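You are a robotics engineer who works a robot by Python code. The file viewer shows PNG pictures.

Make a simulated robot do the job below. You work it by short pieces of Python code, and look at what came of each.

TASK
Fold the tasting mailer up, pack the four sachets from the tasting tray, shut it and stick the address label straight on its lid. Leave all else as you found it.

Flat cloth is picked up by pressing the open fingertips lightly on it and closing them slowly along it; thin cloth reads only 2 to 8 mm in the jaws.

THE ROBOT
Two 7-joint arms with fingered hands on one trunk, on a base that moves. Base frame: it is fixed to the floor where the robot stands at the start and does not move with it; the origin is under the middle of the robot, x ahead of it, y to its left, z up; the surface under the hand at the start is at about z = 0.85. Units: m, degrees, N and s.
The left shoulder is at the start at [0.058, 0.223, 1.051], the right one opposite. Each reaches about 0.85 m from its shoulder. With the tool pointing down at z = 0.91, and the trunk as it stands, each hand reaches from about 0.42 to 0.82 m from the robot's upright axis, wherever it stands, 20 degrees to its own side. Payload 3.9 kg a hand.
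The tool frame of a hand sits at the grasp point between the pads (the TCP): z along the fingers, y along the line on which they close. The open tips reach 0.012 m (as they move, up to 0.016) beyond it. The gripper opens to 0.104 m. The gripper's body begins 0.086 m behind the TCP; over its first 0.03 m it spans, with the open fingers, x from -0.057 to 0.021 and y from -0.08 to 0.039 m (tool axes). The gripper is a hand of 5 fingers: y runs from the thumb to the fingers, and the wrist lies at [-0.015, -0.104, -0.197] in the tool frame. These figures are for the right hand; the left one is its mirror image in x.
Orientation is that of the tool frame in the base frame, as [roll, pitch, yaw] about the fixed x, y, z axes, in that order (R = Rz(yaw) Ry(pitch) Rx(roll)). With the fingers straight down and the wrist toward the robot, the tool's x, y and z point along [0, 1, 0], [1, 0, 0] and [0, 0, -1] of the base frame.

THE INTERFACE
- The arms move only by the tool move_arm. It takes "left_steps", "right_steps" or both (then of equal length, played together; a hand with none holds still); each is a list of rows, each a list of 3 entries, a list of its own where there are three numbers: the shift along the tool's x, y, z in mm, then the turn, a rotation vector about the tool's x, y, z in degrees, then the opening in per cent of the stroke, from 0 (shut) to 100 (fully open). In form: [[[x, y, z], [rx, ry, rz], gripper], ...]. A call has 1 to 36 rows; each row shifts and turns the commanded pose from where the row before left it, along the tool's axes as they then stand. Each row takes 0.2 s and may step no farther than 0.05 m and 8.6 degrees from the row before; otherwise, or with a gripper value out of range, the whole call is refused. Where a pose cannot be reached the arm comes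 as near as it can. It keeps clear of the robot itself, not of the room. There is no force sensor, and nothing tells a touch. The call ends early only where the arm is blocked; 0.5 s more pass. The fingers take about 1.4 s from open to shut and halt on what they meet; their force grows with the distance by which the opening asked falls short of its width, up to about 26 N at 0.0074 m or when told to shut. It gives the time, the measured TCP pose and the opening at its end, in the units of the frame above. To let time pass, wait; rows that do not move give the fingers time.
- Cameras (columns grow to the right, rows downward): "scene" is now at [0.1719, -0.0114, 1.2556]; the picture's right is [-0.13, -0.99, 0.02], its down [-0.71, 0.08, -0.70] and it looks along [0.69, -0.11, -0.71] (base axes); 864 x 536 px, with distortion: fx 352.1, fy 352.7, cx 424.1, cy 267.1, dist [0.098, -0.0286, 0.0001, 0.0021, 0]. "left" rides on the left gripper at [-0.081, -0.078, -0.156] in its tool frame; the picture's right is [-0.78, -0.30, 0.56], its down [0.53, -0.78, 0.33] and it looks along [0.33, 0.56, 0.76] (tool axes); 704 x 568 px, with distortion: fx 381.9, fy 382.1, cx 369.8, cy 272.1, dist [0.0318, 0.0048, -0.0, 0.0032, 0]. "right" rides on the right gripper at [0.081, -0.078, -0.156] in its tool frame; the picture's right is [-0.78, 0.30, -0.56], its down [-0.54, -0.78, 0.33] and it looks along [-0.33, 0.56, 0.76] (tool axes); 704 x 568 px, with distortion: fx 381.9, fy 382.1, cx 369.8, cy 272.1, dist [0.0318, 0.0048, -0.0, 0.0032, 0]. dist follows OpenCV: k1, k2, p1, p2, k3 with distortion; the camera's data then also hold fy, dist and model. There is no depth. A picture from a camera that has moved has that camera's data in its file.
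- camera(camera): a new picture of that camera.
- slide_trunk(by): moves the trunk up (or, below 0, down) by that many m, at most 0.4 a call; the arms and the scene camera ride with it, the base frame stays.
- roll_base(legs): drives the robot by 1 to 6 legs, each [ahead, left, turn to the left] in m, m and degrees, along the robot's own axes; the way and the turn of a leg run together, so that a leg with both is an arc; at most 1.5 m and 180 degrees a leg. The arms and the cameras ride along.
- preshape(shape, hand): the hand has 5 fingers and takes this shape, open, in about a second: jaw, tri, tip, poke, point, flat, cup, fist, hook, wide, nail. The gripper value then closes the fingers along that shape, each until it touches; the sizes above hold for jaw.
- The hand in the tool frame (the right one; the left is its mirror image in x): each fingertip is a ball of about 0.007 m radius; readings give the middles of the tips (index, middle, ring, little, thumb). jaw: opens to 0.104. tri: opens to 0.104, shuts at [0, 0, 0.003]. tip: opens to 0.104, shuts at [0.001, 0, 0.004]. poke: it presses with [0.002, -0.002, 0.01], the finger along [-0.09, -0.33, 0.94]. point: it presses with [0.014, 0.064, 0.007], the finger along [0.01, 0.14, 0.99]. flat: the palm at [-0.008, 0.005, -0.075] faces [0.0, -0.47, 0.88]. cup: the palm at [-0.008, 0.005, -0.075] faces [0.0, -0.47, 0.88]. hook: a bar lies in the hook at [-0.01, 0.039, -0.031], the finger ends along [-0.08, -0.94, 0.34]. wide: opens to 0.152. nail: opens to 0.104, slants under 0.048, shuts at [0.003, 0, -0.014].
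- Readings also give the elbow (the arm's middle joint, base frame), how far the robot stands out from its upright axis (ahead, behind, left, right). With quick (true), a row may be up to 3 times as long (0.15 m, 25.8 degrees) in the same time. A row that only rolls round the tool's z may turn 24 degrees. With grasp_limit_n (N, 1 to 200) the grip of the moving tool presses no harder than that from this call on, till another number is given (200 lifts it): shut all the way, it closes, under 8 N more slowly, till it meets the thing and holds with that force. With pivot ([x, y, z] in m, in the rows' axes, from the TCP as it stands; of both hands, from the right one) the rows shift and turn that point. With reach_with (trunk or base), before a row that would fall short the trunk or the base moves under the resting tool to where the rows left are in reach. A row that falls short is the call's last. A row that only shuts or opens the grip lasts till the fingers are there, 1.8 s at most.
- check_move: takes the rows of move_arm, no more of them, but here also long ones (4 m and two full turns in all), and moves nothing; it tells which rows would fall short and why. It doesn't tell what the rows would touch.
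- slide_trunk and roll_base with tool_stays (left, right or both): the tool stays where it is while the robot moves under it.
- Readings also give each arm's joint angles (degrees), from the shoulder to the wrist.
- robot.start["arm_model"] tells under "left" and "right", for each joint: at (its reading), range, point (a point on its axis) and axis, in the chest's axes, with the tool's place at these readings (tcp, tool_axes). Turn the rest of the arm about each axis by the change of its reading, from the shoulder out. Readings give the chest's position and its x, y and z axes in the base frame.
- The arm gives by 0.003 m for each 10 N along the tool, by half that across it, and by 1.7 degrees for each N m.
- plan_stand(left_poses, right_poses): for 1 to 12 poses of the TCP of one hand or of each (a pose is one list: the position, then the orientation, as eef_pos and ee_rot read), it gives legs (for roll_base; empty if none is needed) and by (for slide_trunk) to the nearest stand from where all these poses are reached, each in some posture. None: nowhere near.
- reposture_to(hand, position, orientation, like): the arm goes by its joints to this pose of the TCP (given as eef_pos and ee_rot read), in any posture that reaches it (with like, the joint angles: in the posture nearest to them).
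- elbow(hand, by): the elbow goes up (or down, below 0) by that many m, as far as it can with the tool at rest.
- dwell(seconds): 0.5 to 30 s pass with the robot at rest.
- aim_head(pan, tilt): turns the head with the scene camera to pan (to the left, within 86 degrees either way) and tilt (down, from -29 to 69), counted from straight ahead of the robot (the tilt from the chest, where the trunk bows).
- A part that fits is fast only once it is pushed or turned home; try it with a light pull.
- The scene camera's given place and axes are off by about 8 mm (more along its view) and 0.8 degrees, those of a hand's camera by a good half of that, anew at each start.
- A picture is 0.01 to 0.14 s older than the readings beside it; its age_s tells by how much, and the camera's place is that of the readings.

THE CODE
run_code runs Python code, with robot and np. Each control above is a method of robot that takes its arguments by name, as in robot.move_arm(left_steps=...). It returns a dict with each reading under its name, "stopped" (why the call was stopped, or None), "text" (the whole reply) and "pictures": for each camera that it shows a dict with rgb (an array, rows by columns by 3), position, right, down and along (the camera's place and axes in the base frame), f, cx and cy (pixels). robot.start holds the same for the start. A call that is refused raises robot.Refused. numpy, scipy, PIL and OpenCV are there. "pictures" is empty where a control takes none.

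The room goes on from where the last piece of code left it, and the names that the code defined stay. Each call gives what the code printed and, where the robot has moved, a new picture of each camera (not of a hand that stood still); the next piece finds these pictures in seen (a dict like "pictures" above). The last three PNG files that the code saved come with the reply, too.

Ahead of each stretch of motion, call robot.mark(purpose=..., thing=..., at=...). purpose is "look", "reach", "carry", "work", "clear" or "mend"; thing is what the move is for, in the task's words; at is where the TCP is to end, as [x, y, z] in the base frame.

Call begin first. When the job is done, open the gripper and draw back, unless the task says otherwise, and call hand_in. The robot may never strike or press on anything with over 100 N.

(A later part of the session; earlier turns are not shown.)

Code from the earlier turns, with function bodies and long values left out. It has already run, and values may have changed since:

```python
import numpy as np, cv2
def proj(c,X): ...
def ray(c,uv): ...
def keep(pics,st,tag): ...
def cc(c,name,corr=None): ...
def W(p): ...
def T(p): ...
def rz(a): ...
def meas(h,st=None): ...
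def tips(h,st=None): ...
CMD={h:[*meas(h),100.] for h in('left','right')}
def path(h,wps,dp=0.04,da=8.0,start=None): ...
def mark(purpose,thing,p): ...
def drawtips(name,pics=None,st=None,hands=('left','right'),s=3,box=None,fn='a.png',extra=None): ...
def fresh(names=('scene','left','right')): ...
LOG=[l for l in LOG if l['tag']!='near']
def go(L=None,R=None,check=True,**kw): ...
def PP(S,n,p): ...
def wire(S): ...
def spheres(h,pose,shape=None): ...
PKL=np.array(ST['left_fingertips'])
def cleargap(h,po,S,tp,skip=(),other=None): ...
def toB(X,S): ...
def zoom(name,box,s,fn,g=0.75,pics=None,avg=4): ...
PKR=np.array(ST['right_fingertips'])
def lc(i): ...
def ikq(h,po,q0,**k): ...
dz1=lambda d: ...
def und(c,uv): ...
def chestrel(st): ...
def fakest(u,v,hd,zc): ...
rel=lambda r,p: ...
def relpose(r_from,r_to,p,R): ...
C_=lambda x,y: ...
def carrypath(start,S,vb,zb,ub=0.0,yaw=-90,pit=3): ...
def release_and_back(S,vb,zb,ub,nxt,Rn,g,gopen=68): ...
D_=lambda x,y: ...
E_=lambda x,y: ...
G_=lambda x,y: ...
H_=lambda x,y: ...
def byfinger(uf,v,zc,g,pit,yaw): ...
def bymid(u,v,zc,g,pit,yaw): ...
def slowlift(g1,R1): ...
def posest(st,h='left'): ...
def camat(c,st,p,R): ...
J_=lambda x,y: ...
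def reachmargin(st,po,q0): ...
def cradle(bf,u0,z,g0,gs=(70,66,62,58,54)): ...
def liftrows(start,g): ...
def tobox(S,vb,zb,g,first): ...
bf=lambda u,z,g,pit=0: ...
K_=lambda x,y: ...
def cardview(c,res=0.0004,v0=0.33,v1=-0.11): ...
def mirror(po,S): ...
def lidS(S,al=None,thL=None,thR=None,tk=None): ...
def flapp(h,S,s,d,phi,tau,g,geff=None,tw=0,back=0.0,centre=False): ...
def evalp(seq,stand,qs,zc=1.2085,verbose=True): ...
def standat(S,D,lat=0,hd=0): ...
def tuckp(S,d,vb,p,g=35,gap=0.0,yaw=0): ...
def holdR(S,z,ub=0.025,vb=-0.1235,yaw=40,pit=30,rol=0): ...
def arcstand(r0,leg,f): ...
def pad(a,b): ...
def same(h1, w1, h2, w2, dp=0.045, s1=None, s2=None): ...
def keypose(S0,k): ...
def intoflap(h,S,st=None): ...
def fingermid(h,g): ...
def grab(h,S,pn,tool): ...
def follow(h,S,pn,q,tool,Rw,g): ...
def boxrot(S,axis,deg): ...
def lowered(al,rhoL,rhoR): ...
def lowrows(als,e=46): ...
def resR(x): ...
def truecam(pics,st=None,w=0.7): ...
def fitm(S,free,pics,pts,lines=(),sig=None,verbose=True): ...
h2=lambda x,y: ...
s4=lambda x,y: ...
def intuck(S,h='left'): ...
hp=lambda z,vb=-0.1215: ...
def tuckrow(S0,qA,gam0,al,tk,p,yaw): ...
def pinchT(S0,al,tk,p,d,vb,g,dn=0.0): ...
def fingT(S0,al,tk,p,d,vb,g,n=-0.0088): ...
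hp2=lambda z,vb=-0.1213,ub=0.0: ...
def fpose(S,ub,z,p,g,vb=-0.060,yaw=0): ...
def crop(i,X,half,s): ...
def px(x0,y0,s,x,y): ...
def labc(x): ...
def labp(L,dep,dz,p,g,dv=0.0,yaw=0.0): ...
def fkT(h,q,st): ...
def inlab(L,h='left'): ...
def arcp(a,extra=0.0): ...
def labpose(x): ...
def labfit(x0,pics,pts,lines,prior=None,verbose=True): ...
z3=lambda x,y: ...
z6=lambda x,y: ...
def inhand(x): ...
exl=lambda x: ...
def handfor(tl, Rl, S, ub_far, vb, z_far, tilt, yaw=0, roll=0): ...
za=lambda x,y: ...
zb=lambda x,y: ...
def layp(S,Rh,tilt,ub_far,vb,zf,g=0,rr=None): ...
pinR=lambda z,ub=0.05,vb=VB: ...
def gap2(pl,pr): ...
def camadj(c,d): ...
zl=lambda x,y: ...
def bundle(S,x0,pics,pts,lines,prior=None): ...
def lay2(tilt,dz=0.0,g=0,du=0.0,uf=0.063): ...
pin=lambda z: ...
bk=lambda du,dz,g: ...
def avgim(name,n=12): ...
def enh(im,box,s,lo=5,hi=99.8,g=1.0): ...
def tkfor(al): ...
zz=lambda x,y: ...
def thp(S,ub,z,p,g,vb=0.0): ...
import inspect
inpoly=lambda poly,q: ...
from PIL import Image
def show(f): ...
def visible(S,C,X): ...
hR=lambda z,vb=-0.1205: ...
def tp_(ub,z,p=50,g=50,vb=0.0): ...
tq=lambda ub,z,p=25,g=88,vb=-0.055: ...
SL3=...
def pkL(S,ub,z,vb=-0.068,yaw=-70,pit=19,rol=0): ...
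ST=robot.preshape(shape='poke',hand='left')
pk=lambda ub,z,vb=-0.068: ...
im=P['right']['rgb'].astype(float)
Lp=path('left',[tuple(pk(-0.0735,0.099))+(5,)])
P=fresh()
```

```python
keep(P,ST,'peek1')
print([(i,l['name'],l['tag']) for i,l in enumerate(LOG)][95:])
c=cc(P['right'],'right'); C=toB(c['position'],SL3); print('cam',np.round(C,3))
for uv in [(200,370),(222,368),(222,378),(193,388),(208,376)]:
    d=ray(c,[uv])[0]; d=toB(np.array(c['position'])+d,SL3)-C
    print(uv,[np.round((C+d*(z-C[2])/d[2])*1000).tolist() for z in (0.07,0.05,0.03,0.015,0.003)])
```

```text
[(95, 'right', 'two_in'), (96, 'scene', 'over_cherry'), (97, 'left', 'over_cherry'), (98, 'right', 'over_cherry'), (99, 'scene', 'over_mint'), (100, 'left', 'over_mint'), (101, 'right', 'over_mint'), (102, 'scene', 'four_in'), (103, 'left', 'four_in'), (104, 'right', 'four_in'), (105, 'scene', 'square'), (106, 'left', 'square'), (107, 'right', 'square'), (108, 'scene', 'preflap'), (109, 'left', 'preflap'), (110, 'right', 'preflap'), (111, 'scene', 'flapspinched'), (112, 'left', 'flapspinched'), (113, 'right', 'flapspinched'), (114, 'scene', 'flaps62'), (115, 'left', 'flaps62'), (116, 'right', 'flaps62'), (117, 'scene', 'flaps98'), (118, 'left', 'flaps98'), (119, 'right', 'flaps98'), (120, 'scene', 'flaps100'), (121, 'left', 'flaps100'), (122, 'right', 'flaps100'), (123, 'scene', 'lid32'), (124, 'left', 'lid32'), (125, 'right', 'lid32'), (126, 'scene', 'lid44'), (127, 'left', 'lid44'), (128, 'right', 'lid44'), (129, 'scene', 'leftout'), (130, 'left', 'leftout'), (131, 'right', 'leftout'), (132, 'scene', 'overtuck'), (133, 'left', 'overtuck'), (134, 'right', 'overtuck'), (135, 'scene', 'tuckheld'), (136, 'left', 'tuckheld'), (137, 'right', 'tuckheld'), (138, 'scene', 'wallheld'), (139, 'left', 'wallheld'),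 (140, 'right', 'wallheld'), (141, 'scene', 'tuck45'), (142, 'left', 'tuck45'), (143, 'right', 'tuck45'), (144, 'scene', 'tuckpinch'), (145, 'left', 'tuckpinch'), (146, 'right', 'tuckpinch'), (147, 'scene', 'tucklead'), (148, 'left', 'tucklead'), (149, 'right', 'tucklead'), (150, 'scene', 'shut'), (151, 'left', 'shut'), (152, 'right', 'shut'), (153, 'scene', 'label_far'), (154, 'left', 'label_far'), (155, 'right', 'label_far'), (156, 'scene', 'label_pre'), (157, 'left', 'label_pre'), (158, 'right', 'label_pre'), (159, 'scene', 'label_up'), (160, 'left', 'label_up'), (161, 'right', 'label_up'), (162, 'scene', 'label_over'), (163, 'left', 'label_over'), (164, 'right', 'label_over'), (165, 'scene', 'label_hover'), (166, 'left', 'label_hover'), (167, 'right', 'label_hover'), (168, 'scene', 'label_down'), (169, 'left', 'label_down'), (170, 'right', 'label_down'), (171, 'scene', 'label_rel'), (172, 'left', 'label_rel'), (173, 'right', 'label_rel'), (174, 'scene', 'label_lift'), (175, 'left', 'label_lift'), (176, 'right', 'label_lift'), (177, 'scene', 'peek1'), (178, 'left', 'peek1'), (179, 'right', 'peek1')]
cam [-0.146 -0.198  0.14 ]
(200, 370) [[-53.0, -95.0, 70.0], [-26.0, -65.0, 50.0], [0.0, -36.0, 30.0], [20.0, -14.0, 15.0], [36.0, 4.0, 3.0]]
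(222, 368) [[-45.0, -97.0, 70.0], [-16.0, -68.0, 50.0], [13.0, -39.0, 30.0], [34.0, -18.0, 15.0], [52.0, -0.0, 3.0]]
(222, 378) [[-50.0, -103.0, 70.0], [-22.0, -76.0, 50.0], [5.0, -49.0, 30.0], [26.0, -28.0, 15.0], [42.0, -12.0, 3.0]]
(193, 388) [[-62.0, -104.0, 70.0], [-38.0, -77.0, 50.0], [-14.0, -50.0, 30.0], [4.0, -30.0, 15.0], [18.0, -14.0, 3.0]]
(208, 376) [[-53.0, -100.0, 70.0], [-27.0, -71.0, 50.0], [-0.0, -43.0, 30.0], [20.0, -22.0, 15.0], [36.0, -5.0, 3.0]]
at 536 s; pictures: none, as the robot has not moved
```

```python
def tile(ids,fn,s=1,boxes=None):
    ims=[]
    for k,i in enumerate(ids):
        a=LOG[i]['cam']['rgb']; im=Image.fromarray((255*(a/255.)**0.75).astype(np.uint8))
        if boxes and boxes[k]: im=im.crop(boxes[k])
        f=700/max(im.size); ims.append(im.resize((int(im.width*f),int(im.height*f)),Image.BICUBIC))
    o=Image.new('RGB',(1400,((len(ims)+1)//2)*600))
    for k,im in enumerate(ims): o.paste(im,((k%2)*700,(k//2)*600))
    o.save(fn)
tile([105,103,128,134],'a.png',boxes=[(300,150,560,350),None,None,None])
tile([169,170,167,137],'b.png')
```

```text
at 536 s; pictures: a.png, b.png
```

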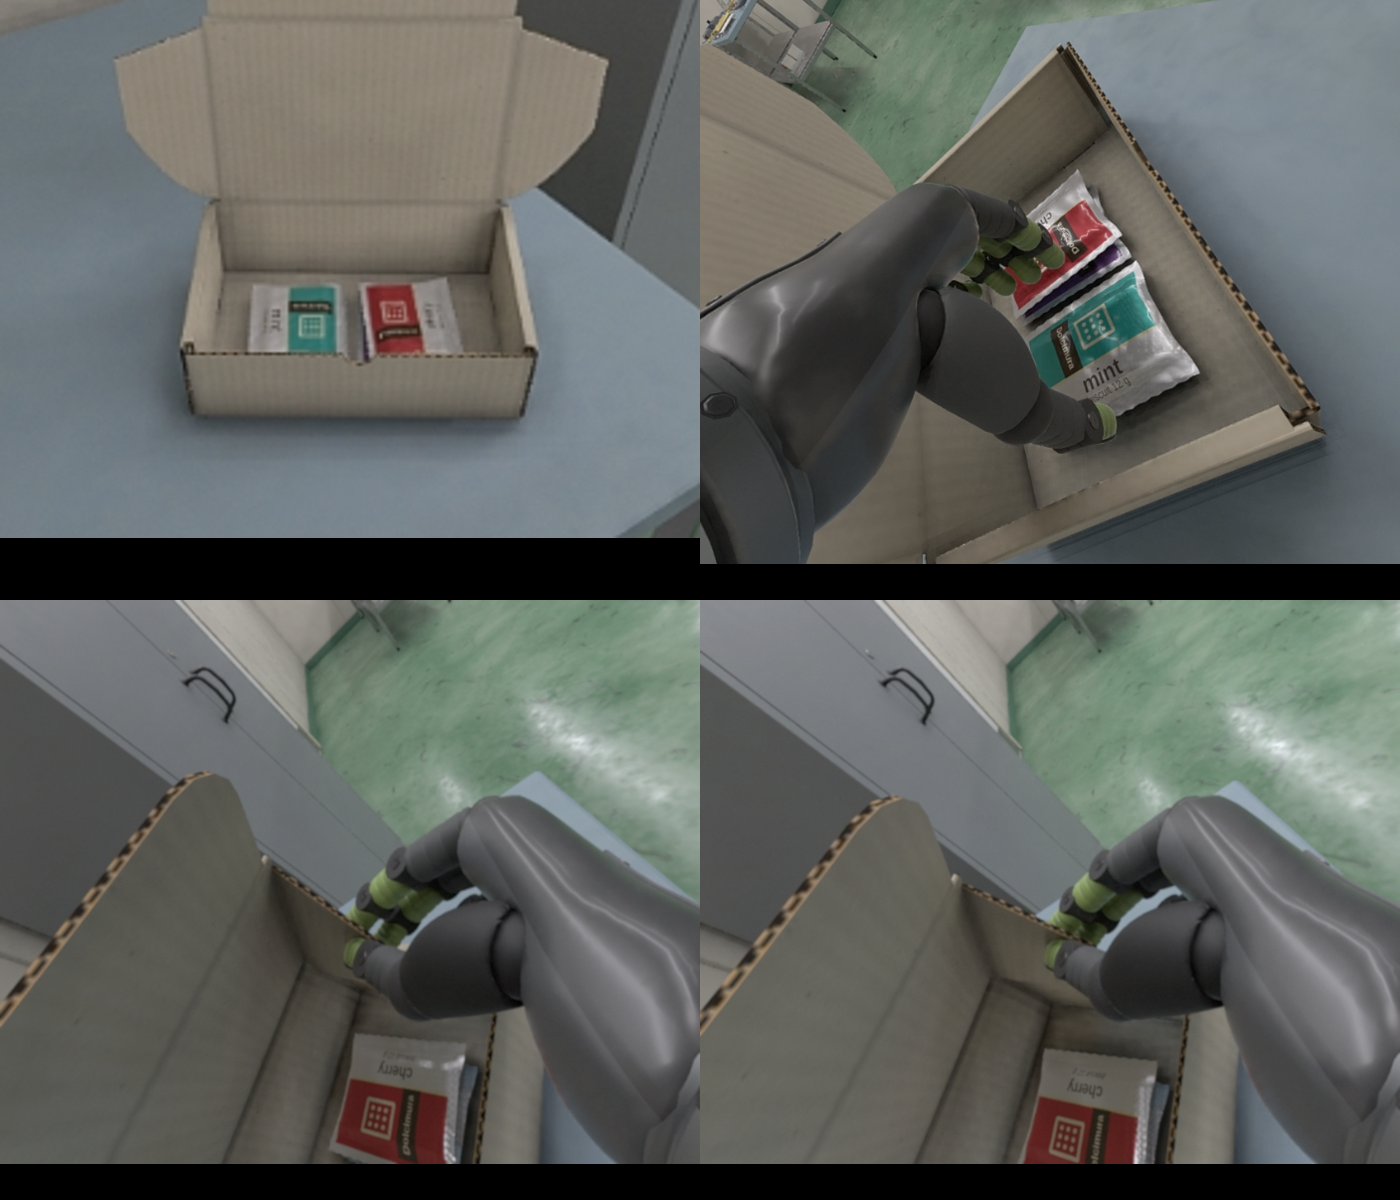

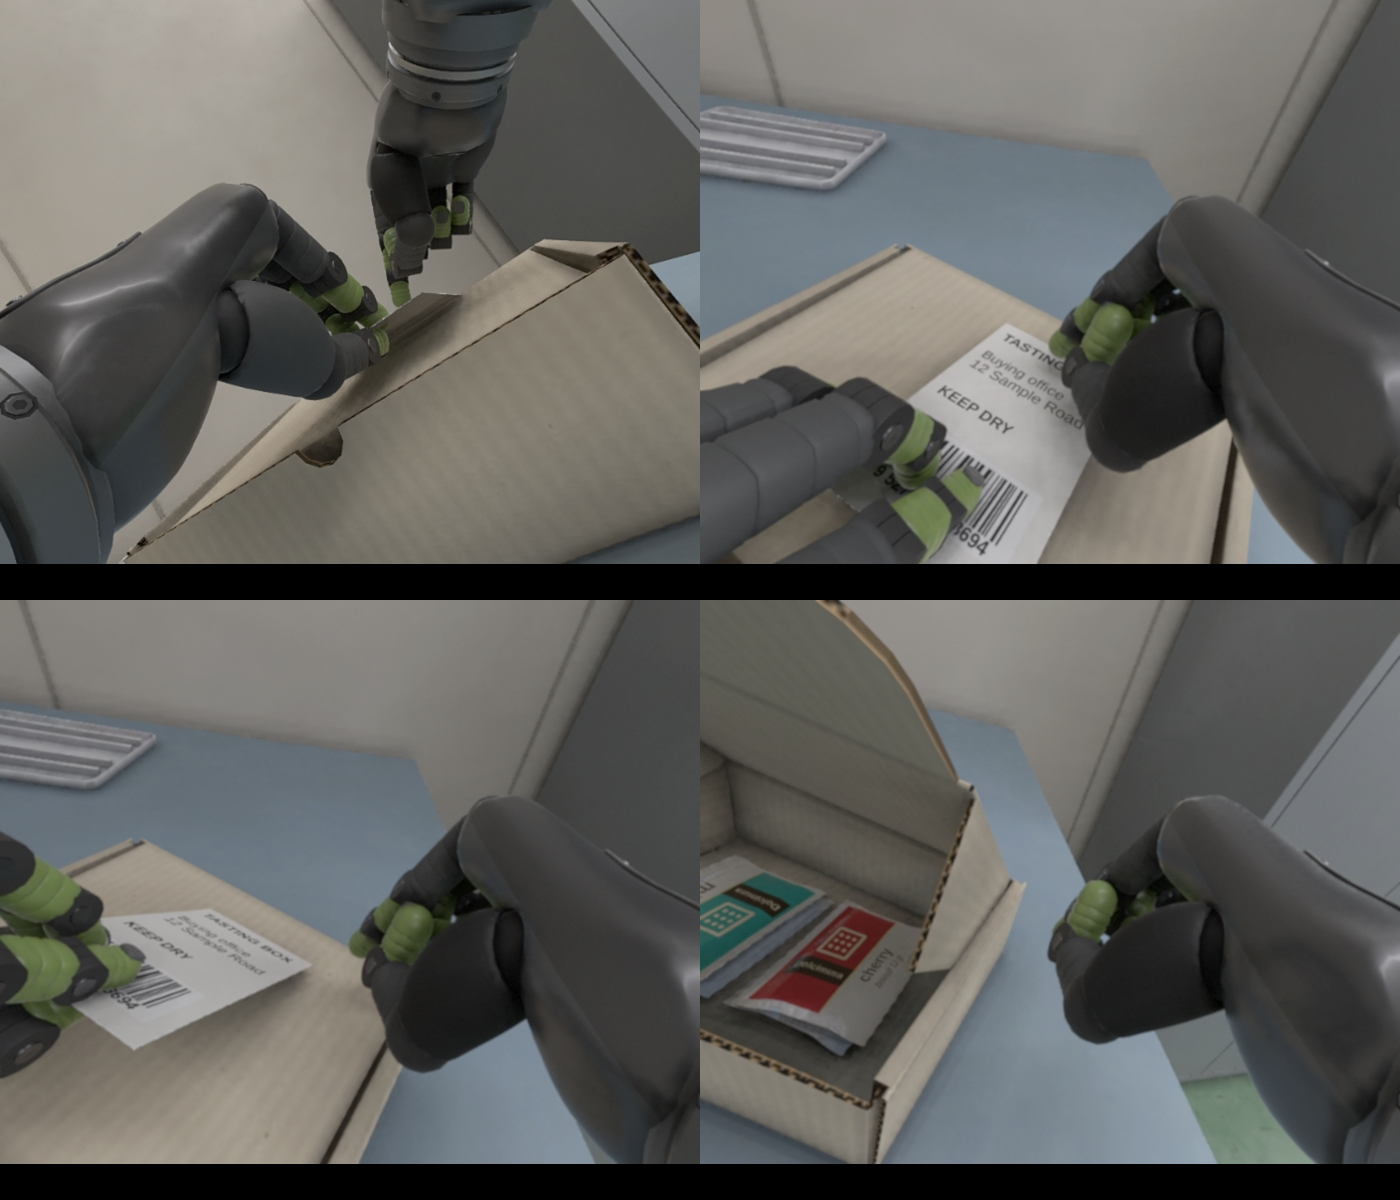

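```python
drawtips('left',pics=P,s=4,box=(330,230,490,568),fn='a.png',extra=wire(SL3))
drawtips('right',pics=P,s=3,box=(0,170,420,568),fn='b.png',extra=wire(SL3))
drawtips('scene',pics=P,s=7,box=(355,200,515,310),fn='c.png',extra=wire(SL3))
```

```text
at 536 s; pictures: a.png, b.png, c.png
```

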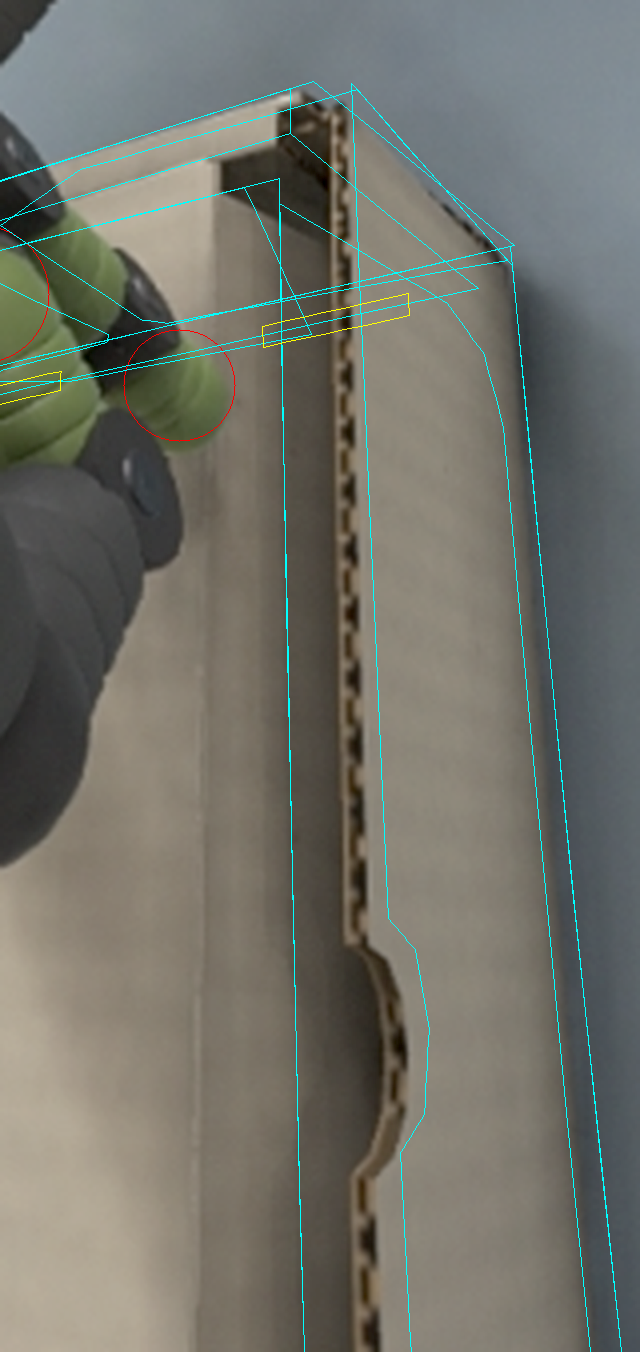

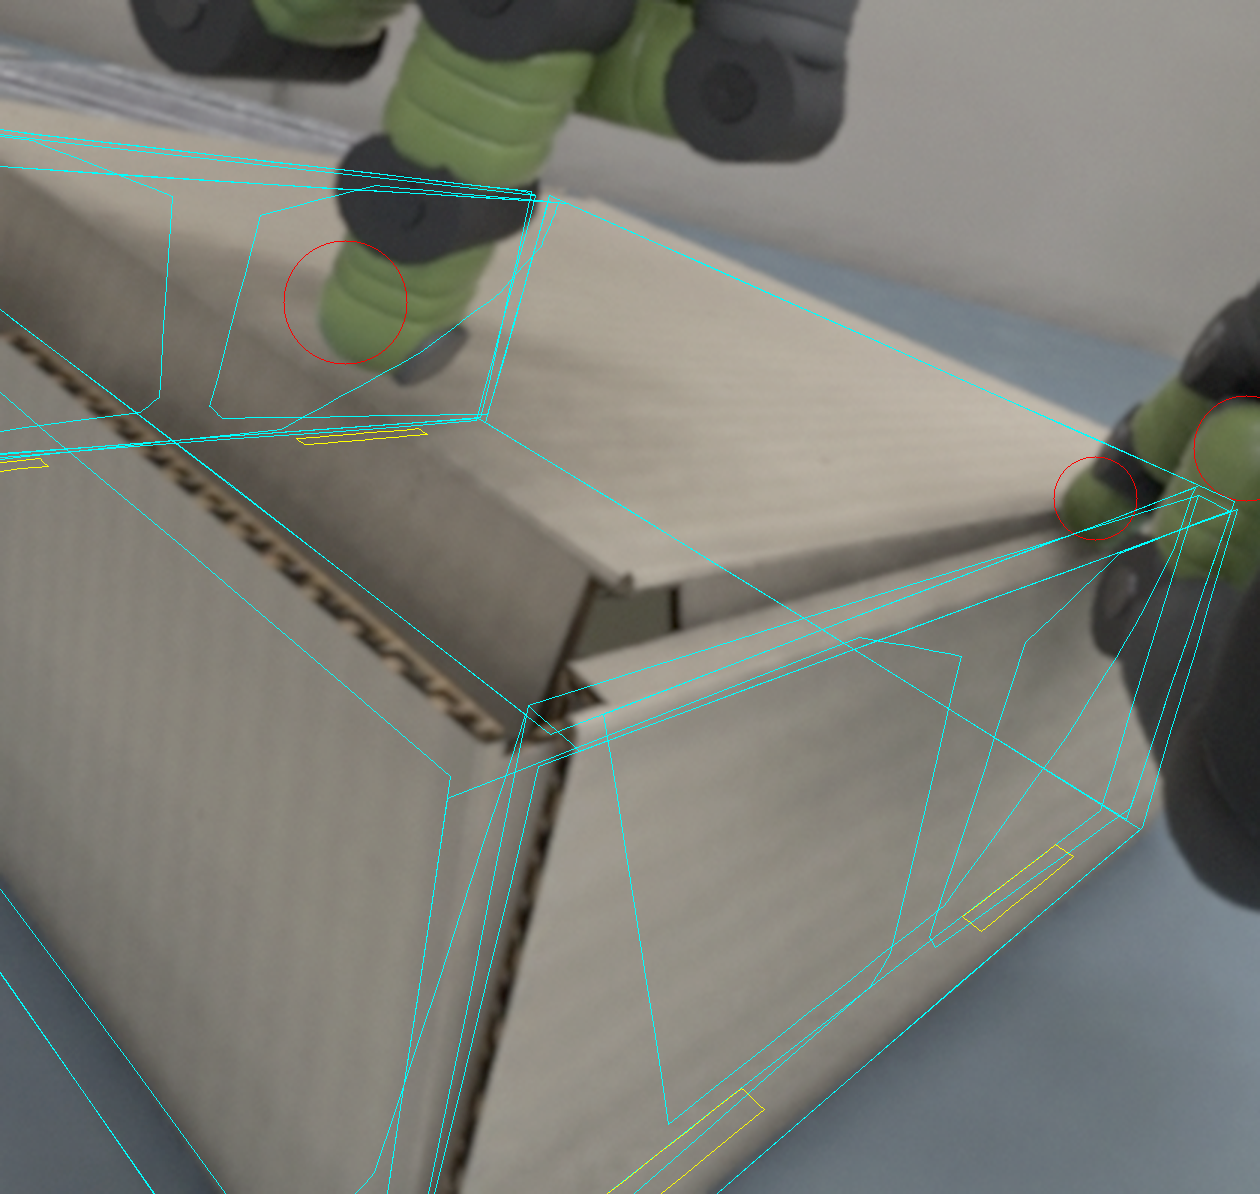

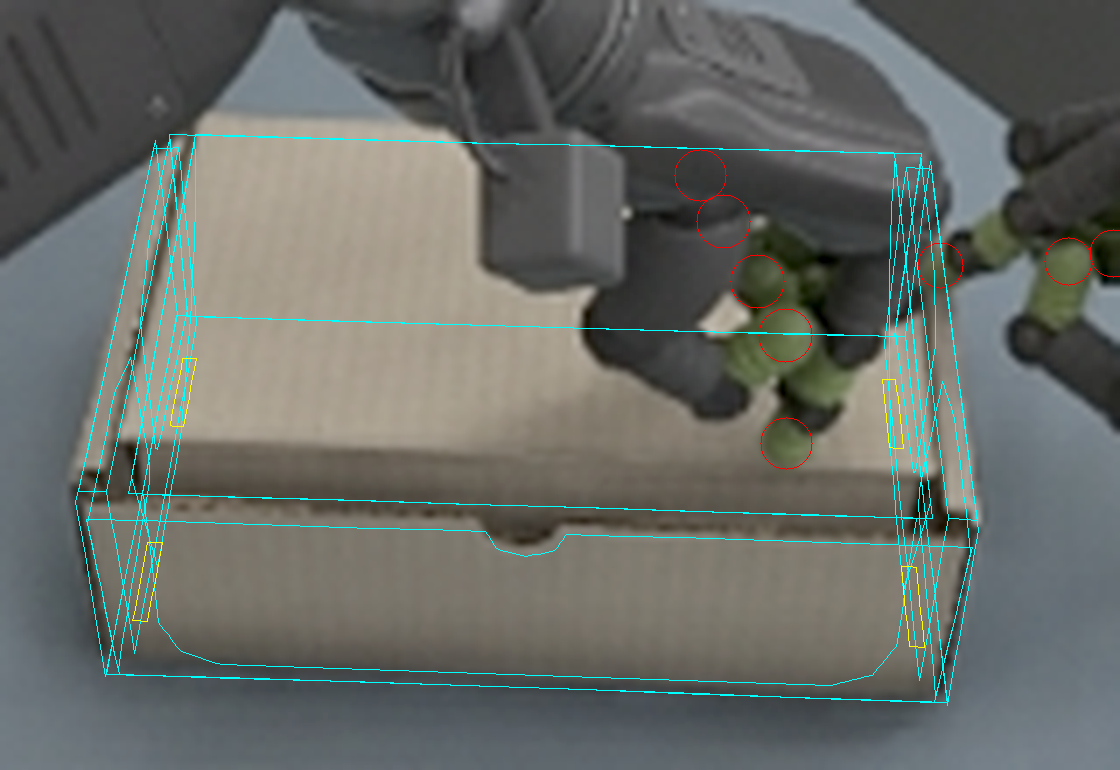

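```python
pR=[('right','front',[-0.155,-0.12,-0.0014],(163.3,417.3)),('right','stripR',[-0.0765,-0.2066,0],(190,390.7)),('right','stripR',[-0.0765,-0.1987,0],(201.7,404)),('right','outR',[-0.0805,-0.1987,-0.0014],(192.3,413.3)),
('right','lid',[0.309,-0.112,0],(206.7,365)),('right','tuck',[0.309,-0.108,0],(197.3,361.7)),('right','lid',[0.154,0.112,0],(196.7,236.7))]
lR=[('right','outR',[-0.0805,-0.1987,-0.0014],[-0.0805,-0.1243,-0.0014],(155,566.7)),('right','front',[-0.155,-0.12,0],[-0.155,0.12,0],(1,281)),('right','lid',[0.154,-0.112,0],[0.154,0.112,0],(366,312)),('right','tuck',[0.309,-0.108,0],[0.36,-0.108,0],(181,404))]
pL=[('left','front',[-0.155,-0.12,0],(415,257)),('left','front',[-0.155,-0.011,0],(419.2,466.2)),('left','front',[-0.155,0.011,0],(420.5,523)),('left','lid',[0.309,-0.112,0],(383.7,270.7)),('left','stripR',[-0.0765,-0.2066,0],(399.2,265.7)),('left','outR',[-0.0805,-0.1243,-0.0014],(457.5,295.5))]
lL=[('left','lid',[0.309,-0.112,0],[0.309,0.112,0],(379.2,555))]
pS=[('scene','lid',[0.309,0.112,0],(372.4,262.9)),('scene','lid',[0.309,-0.112,0],(488.6,267.7)),('scene','lid',[0.154,0.112,0],(383.9,216.1)),('scene','front',[-0.155,0.12,0],(367.1,271)),('scene','front',[-0.08,0.12,0],(371,294.3)),('scene','front',[-0.08,-0.12,0],(489.3,298.6))]
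fr=['u','v','z','yaw','pit','rol','front','lid','back','tuck']; sg={'u':6,'v':6,'z':3,'yaw':2,'pit':3,'rol':2,'front':3,'lid':8,'back':4,'tuck':6}
S90=fitm(SL3,fr,P,pR+pL+pS,lR+lL,sig=sg)
S90L=fitm(S90,['u','v','z'],P,pL,lL,sig={'u':3,'v':3,'z':2})
for S_ in (S90,S90L):
  for n,q in [('front',[-0.155,-0.068,0]),('tuck',[0.309,-0.068,0]),('tuck',[0.376,-0.068,0]),('lid',[0.154,-0.068,0]),('base',[-0.08,0,0]),('base',[0.08,0,0])]: print(n,q,np.round(toB(W(PP(S_,n,q)),SL3)*1000,1))
```

```text
[-7.2, -3.7, -4.4, 2.2, 0.7, 3.1, 0.5, 0.5, -1.4, 2.1, -0.1, 0.0, -1.8, 0.7, -5.0, -3.4, -2.9, -3.4, -2.1, -1.5, -3.7, -0.8, -4.0, -0.1, -4.7, -4.6, -0.5, 0.2, -1.1, -0.9, -1.3, 0.6, -0.4, 0.2, 0.4, -0.6, -2.2, -0.7, 0.3, 1.5, 0.4, -0.1, -1.9]
{'u': (0.0587, 0.9), 'v': (-0.5841, 1.1), 'z': (0.0008, 0.9), 'yaw': (-36.1, 0.3), 'pit': (0.2, 0.5), 'rol': (-0.2, 0.4), 'front': (84.6, 0.7), 'lid': (92.3, 0.8), 'back': (85.7, 0.6), 'tuck': (83.3, 3.9)}
[-2.4, -1.7, 0.6, -0.9, 1.6, 1.3, -1.1, 0.9, -1.4, 1.6, -2.5, -3.2, 1.8]
{'u': (0.0583, 0.7), 'v': (-0.5826, 0.8), 'z': (-0.0003, 1.4)}
front [-0.155, -0.068, 0] [-82.8 -66.4  76.3]
tuck [0.309, -0.068, 0] [-65.1 -66.5  81.1]
tuck [0.376, -0.068, 0] [-75.4 -66.7  14.9]
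lid [0.154, -0.068, 0] [ 89.8 -67.4  75.3]
base [-0.08, 0, 0] [-75.9   1.3   1.1]
base [0.08, 0, 0] [84.1  0.4  0.6]
front [-0.155, -0.068, 0] [-83.9 -65.5  75.2]
tuck [0.309, -0.068, 0] [-66.3 -65.6  80.1]
tuck [0.376, -0.068, 0] [-76.6 -65.7  13.9]
lid [0.154, -0.068, 0] [ 88.6 -66.5  74.3]
base [-0.08, 0, 0] [-77.    2.2  -0. ]
base [0.08, 0, 0] [83.   1.3 -0.5]
at 536 s; pictures: none, as the robot has not moved
```

```python
PKL[0]=[-0.0023,0.0003,0.003]
pk2=lambda ub,z,vb=-0.068,rol=16: pkL(S90L,ub,z,vb,-62,8,rol)
def hR2(z,du=0.0,dv=0.0):
    po=hR(z,-0.1188); po[0]=po[0]+rz(S90['yaw'])@[du,dv,0]; return po
spR=spheres('right',CMD['right'],PKR)
Lp=path('left',[tuple(pk2(-0.0815,0.088))+(2,),tuple(pk2(-0.0805,0.0725))+(3,)],dp=0.03)
for a in Lp: print(cleargap('left',a,S90L,PKL,skip=[('index3',b) for b in('tuck','lid','front')],other=spR),np.round(rz(S90['yaw']).T@a[1]@[0.09,-0.33,0.94],2))
mark('mend','mailer lid (open it to take the address label out)',pk2(-0.064,0.104)[0])
go(L=Lp)
P=fresh()
print('finger in box',np.round(toB(W(tips('left')[0]),S90L)*1000,1))
drawtips('right',pics=P,s=3,box=(0,170,400,500),fn='b.png',extra=wire(S90))
```

```text
(18, 'index2|lid') [ 0.07  0.3  -0.95]
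(15, 'index2|lid') [ 0.14  0.32 -0.94]
(13, 'index2|lid') [ 0.21  0.34 -0.92]
(9, 'index2|lid') [ 0.21  0.34 -0.92]
(5, 'index2|tuck') [ 0.21  0.34 -0.92]
(1, 'index2|tuck') [ 0.21  0.34 -0.92]
t 537.5
left poke p [-0.047  -0.5896  0.0777] err mm [-1.7  0.1  1.8] rot [-0.1  0.  -0.3] w 0.0 elbow [-0.05 -0.15  0.24] q [67.8, 15.3, -74.3, 81.8, 51.5, -49.6, -1.5]
   tips tool [[-2.0, 0.8, 2.7], [9.3, -4.6, -46.6], [26.0, -7.4, -54.4], [36.9, -9.5, -61.7], [-6.3, -3.1, -40.8]]
   tips bench [[-48.3, -590.6, 74.7], [-49.3, -577.9, 123.9], [-34.9, -575.3, 135.5], [-26.1, -573.0, 145.1], [-63.0, -578.9, 114.4]]
right poke p [-0.0049 -0.693   0.0834] err mm [-0.9 -1.4  8.2] rot [-0.1  0.1 -0. ] w 0.0001 elbow [-0.5  -0.63  0.13] q [38.2, 25.2, -29.4, 63.9, 124.5, -30.8, -68.8]
   tips tool [[1.9, 2.7, 4.2], [-8.6, -3.6, -46.6], [-25.1, -7.0, -54.8], [-36.8, -9.7, -62.5], [5.8, -2.7, -40.8]]
   tips bench [[-0.3, -690.2, 83.6], [-40.7, -715.7, 104.7], [-46.6, -733.2, 101.4], [-52.3, -746.2, 99.9], [-38.0, -700.6, 106.9]]
finger in box [-81.5 -69.3  74.7]
at 538 s; pictures: scene, left, b.png
```

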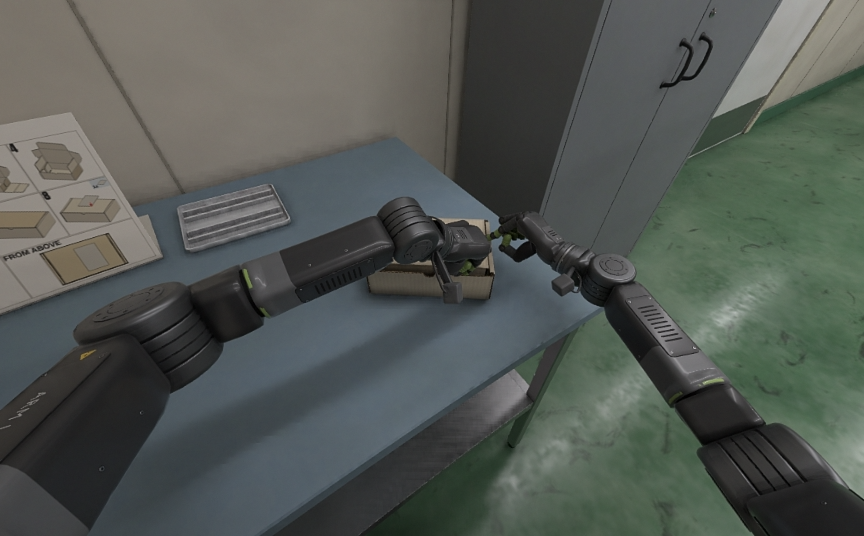

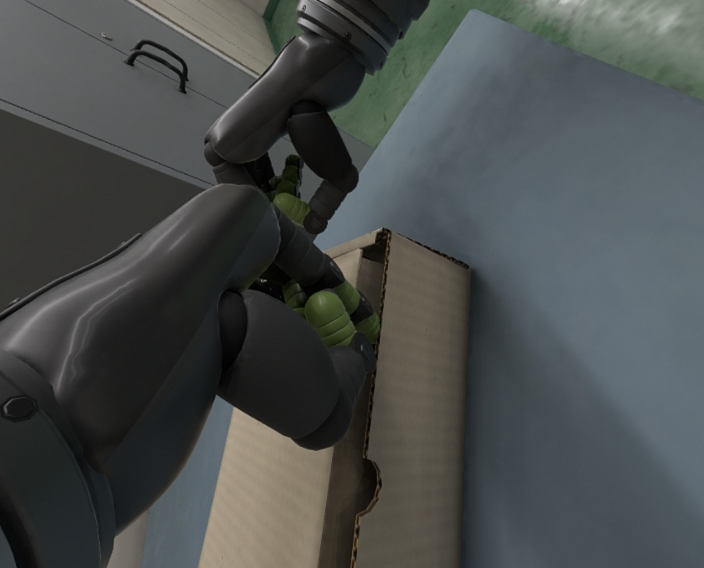

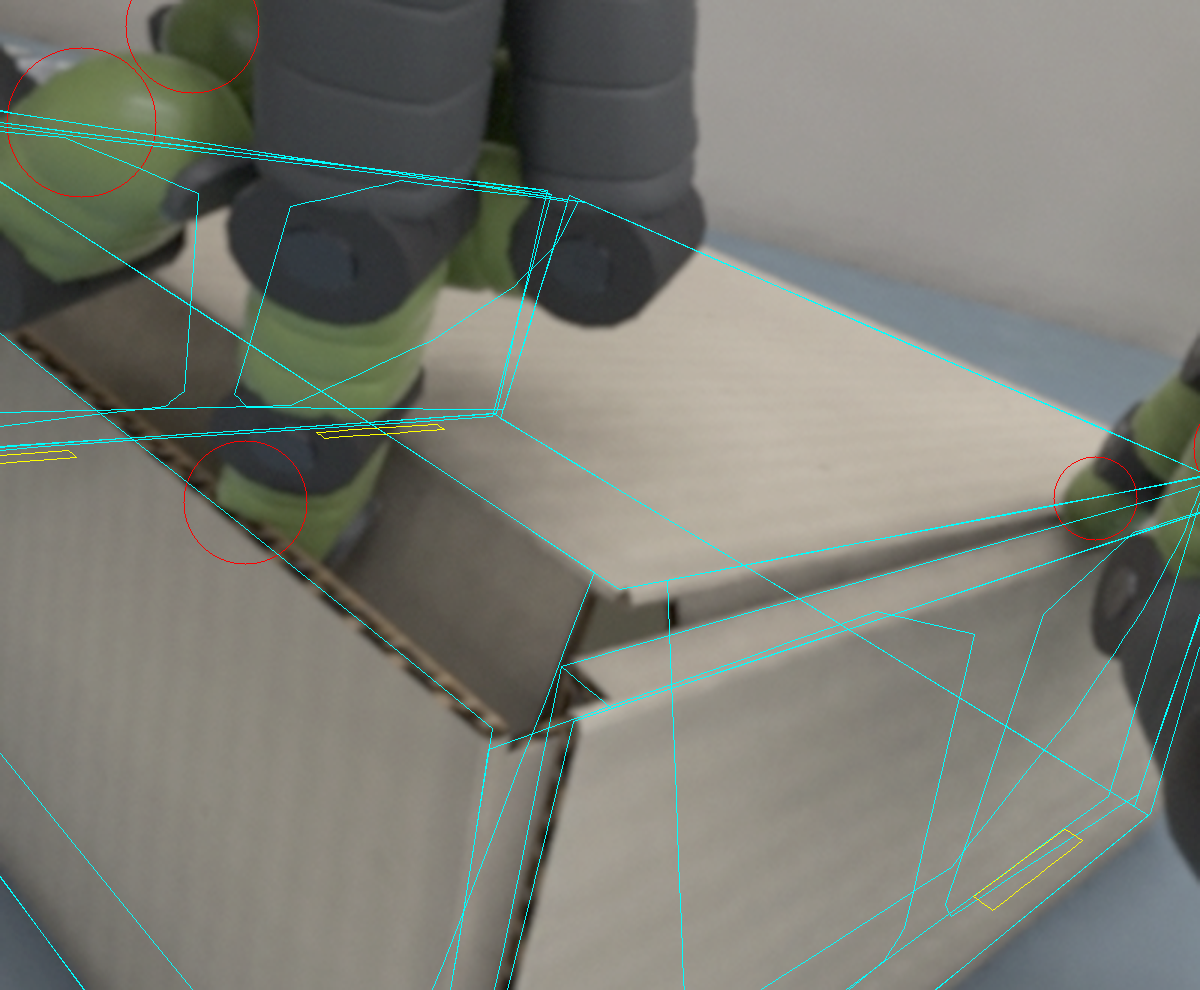

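```python
Lp=path('left',[tuple(pk2(-0.0715,0.0735))+(2,),tuple(pk2(-0.0645,0.104))+(5,)])
Rp=path('right',[tuple(hR2(0.0730,-0.003))+(2,)])
go(L=Lp,R=Rp)
P=fresh()
print('finger in box',np.round(toB(W(tips('left')[0]),S90L)*1000,1))
drawtips('right',pics=P,s=3,box=(0,130,400,500),fn='b.png',extra=wire(S90))
zoom('right',(160,280,300,410),8,'a.png',pics=P,avg=8)
```

```text
t 539.4
left poke p [-0.0311 -0.5994  0.1074] err mm [ 1.2 -0.3 -0. ] rot [ 0.1  0.1 -0.3] w 0.0 elbow [-0.05 -0.16  0.25] q [71.1, 14.1, -72.6, 78.8, 55.8, -51.6, -4.7]
   tips tool [[-3.1, -0.4, 3.3], [9.3, -4.6, -46.6], [26.0, -7.4, -54.4], [36.9, -9.5, -61.7], [-6.3, -3.1, -40.8]]
   tips bench [[-33.2, -599.3, 103.4], [-33.5, -587.8, 153.7], [-19.2, -585.3, 165.3], [-10.3, -583.0, 174.9], [-47.2, -588.8, 144.1]]
right poke p [-0.0057 -0.6922  0.0815] err mm [ 0.7 -2.4  7.8] rot [-0.3  0.2 -0.2] w 0.0001 elbow [-0.5  -0.63  0.13] q [37.7, 25.3, -29.3, 64.6, 124.4, -30.4, -68.8]
   tips tool [[2.2, 3.7, 4.2], [-8.6, -3.6, -46.6], [-25.1, -7.0, -54.8], [-36.8, -9.7, -62.5], [5.8, -2.7, -40.8]]
   tips bench [[-0.5, -689.4, 82.6], [-41.6, -715.0, 102.7], [-47.4, -732.5, 99.4], [-53.2, -745.4, 97.9], [-38.9, -699.8, 104.9]]
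finger in box [-64.2 -67.3 103.4]
at 539 s; pictures: scene, left, b.png, a.png
```

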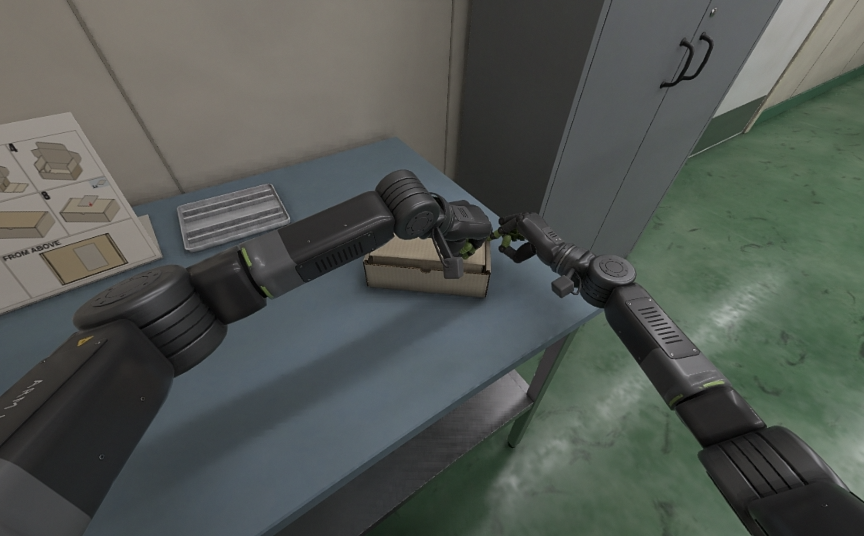

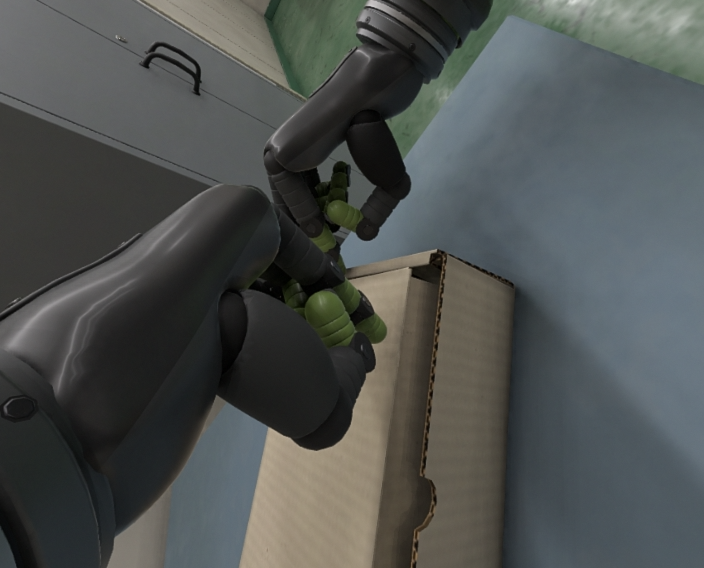

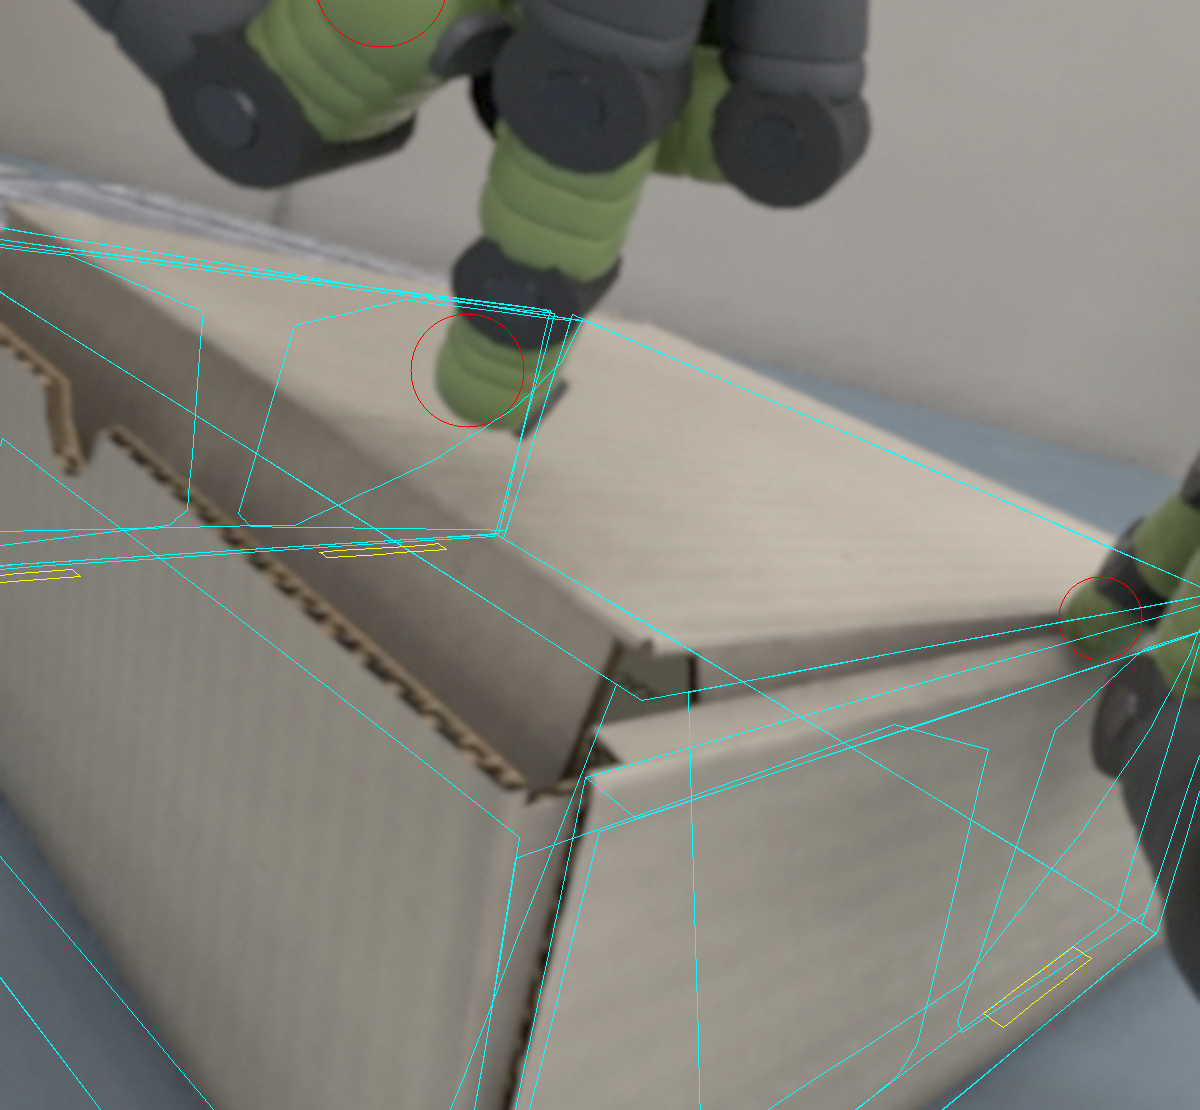

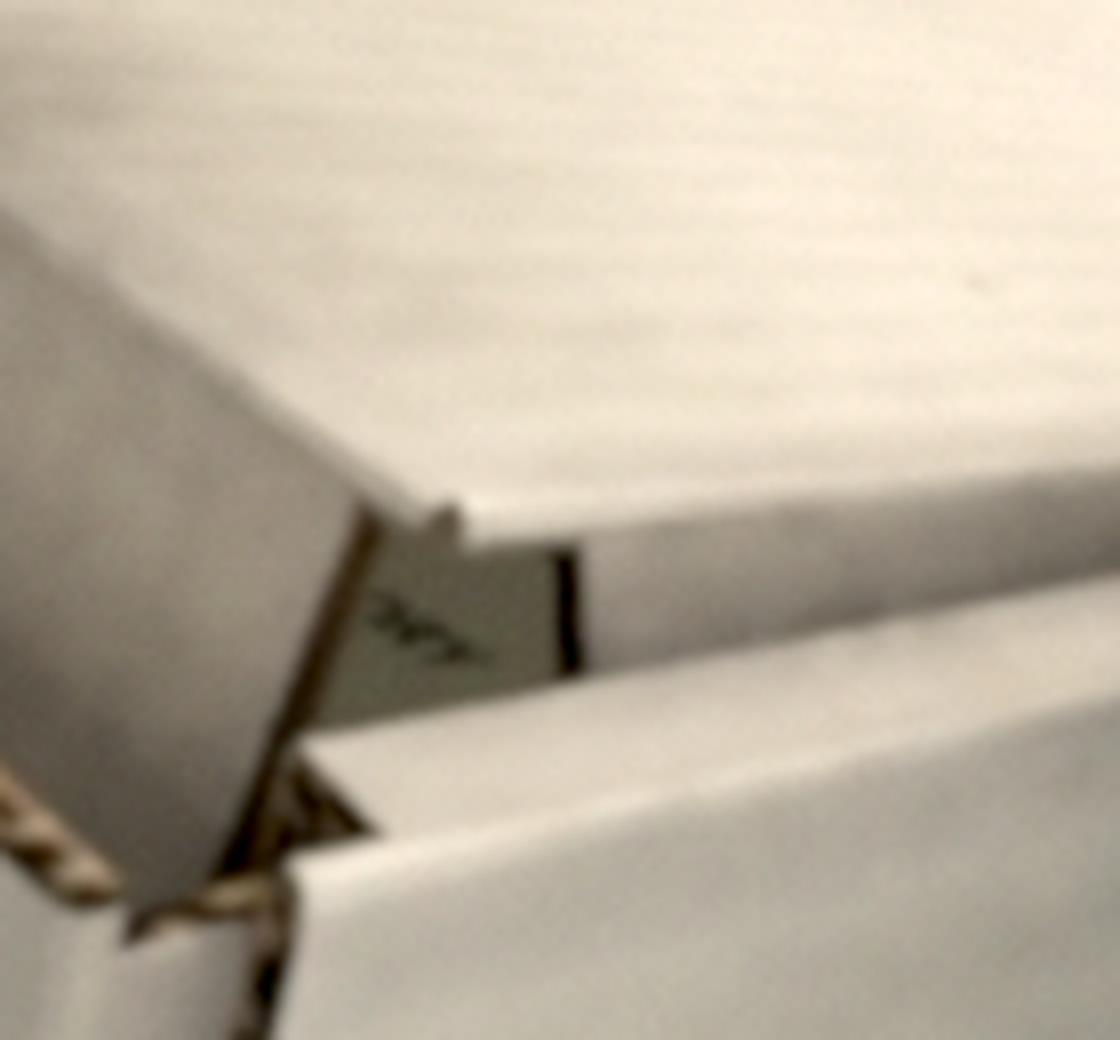

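```python
keep(P,ST,'peek2')
r3=lambda x,y:(x/3,130+y/3)
pR=[('right','front',[-0.155,-0.12,-0.0014],r3(520,790)),('right','stripR',[-0.0765,-0.2066,0],r3(592,730)),('right','stripR',[-0.0765,-0.1987,0],r3(622,763)),('right','outR',[-0.0805,-0.1987,-0.0014],r3(594,785)),
('right','lid',[0.309,-0.112,0],r3(643,648)),('right','tuck',[0.309,-0.108,0],r3(617,638)),('right','lid',[0.154,0.112,0],r3(655,322)),('right','lid',[0.309,0.112,0],r3(10,210)),('right','front',[-0.155,-0.011,0],r3(115,432)),('right','front',[-0.155,0.011,0],r3(62,388))]
lR=[('right','outR',[-0.0805,-0.1987,-0.0014],[-0.0805,-0.1243,-0.0014],r3(512,1100)),('right','lid',[0.154,-0.112,0],[0.154,0.112,0],r3(1110,532)),('right','tuck',[0.309,-0.108,0],[0.36,-0.108,0],r3(570,765))]
pL=[('left','front',[-0.155,-0.12,0],(444,253)),('left','front',[-0.155,-0.011,0],(423,475)),('left','front',[-0.155,0.011,0],(416.5,531)),('left','lid',[0.309,-0.112,0],(412,267.5)),('left','outR',[-0.0805,-0.1243,-0.0014],(515,286.5))]
lL=[('left','lid',[0.309,-0.112,0],[0.309,0.112,0],(373,560))]
pS=[('scene','front',[-0.155,0.12,0],(364.5,264)),('scene','front',[-0.08,0.12,0],(367.5,287)),('scene','front',[-0.08,-0.12,0],(485.5,297))]
S91=fitm(S90,fr,P,pR+pL+pS,lR+lL,sig={**sg,'yaw':5})
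S91L=fitm(S91,['u','v','z'],P,pL,lL,sig={'u':3,'v':3,'z':2})
for S_ in (S91,S91L):
  for n,q in [('front',[-0.155,-0.09,0]),('tuck',[0.309,-0.09,0]),('tuck',[0.376,-0.09,0]),('lid',[0.154,-0.09,0]),('base',[-0.08,0,0]),('base',[0.08,0,0])]: print(n,q,np.round(toB(W(PP(S_,n,q)),S91L)*1000,1))
print('right finger',np.round(toB(W(tips('right')[0]),S91)*1000,1))
drawtips('left',pics=P,s=3,box=(300,200,560,568),fn='a.png',extra=wire(S91L))
qL0=np.array(ST['left_joint angles']); spR=spheres('right',meas('right'),PKR)
for yaw in (-88,-98):
 for pit in (8,19):
  for rol in (10,20,30):
    po=pkL(S91L,-0.079,0.074,-0.090,yaw,pit,rol); q,e,el,wr,mg=ikq('left',po,qL0)
    fd=rz(S91L['yaw']).T@po[1]@[0.09,-0.33,0.94]
    X,r,n=spheres('left',po,PKL); D=(np.linalg.norm(X[:,None]-spR[0][None],axis=2)-r[:,None]-spR[1][None]).min()
    print(yaw,pit,rol,np.round(fd,2),cleargap('left',po,S91L,PKL,skip=[(a,b) for a in('index3','index2') for b in('tuck','lid','front')]),round(D*1000),round(e,1),round(mg),np.round(el,3),np.round(q))
```

```text
[-4.6, -3.1, -4.3, 2.3, -0.1, 4.0, -0.2, 1.9, -0.4, 0.8, 1.3, -0.6, -1.6, 3.4, -3.5, 2.6, -1.9, -0.9, -2.1, -1.0, -3.5, 1.5, -4.8, -0.9, -3.4, -2.8, -3.9, 1.1, -3.5, -5.9, -0.2, -0.9, 2.0, -1.2, -2.8, -1.6, 3.1, 1.3, 0.0, -0.5]
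{'u': (0.0722, 1.0), 'v': (-0.5901, 1.0), 'z': (-0.0005, 0.9), 'yaw': (-39.9, 0.3), 'pit': (-0.5, 0.6), 'rol': (-0.5, 0.3), 'front': (85.5, 0.6), 'lid': (91.5, 0.8), 'back': (85.6, 0.6), 'tuck': (83.3, 3.8)}
[-0.4, 1.3, -1.4, 0.8, 0.1, -0.6, -1.1, 1.0, -0.5, -5.9, 2.8]
{'u': (0.0708, 1.0), 'v': (-0.5887, 0.8), 'z': (-0.0008, 1.2)}
front [-0.155, -0.09, 0] [-84.2 -89.5  74.6]
tuck [0.309, -0.09, 0] [-67.6 -89.5  81.9]
tuck [0.376, -0.09, 0] [-78.2 -90.   15.7]
lid [0.154, -0.09, 0] [ 87.3 -89.5  75.5]
base [-0.08, 0, 0] [-78.   -0.1  -1.1]
base [0.08, 0, 0] [82.  -0.1  0.2]
front [-0.155, -0.09, 0] [-86.2 -89.4  74.3]
tuck [0.309, -0.09, 0] [-69.6 -89.3  81.6]
tuck [0.376, -0.09, 0] [-80.2 -89.9  15.4]
lid [0.154, -0.09, 0] [ 85.3 -89.4  75.2]
base [-0.08, 0, 0] [-80.    0.   -1.4]
base [0.08, 0, 0] [80.  -0.  -0.1]
right finger [   7.9 -122.8   82.6]
-88 8 10 [ 0.24  0.21 -0.95] (10, 'index2|inR') 51 0.0 29 [-0.074 -0.204  0.259] [ 72.   6. -70.  52.  99. -58. -64.]
-88 8 20 [ 0.4   0.22 -0.89] (10, 'index2|inR') 58 0.0 35 [-0.063 -0.174  0.245] [ 69.  12. -72.  65.  89. -49. -59.]
-88 8 30 [ 0.54  0.24 -0.81] (10, 'index2|inR') 64 0.0 38 [-0.062 -0.151  0.227] [ 66.  15. -72.  75.  75. -42. -53.]
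-88 19 10 [ 0.25  0.02 -0.97] (9, 'thumb2|tuck') 59 0.0 31 [-0.077 -0.187  0.229] [ 66.   8. -62.  52. 104. -57. -73.]
-88 19 20 [ 0.4   0.05 -0.91] (9, 'thumb2|front') 65 0.0 37 [-0.069 -0.155  0.215] [ 63.  14. -65.  66.  97. -46. -69.]
-88 19 30 [ 0.55  0.08 -0.83] (8, 'thumb2|front') 69 0.0 41 [-0.063 -0.13   0.21 ] [ 62.  18. -70.  75.  88. -33. -63.]
-98 8 10 [ 0.28  0.16 -0.95] (10, 'thumb2|lid') 49 0.0 25 [-0.085 -0.229  0.272] [ 75.   2. -71.  40. 107. -66. -81.]
-98 8 20 [ 0.43  0.15 -0.89] (11, 'index2|inR') 58 0.0 33 [-0.065 -0.188  0.259] [ 72.  10. -74.  57. 103. -54. -77.]
-98 8 30 [ 0.57  0.14 -0.81] (11, 'thumb2|front') 65 0.0 38 [-0.054 -0.158  0.252] [ 71.  15. -78.  69.  97. -42. -74.]
-98 19 10 [ 0.25 -0.02 -0.97] (6, 'thumb2|tuck') 55 0.0 25 [-0.09  -0.223  0.246] [ 69.   2. -59.  37. 108. -69. -88.]
-98 19 20 [ 0.41 -0.02 -0.91] (8, 'thumb2|tuck') 64 0.0 34 [-0.07  -0.177  0.232] [ 67.  11. -66.  55. 111. -54. -86.]
-98 19 30 [ 0.55 -0.02 -0.83] (6, 'thumb2|front') 70 0.0 40 [-0.06  -0.144  0.225] [ 65.  17. -72.  66. 110. -40. -86.]
at 539 s; pictures: a.png
```

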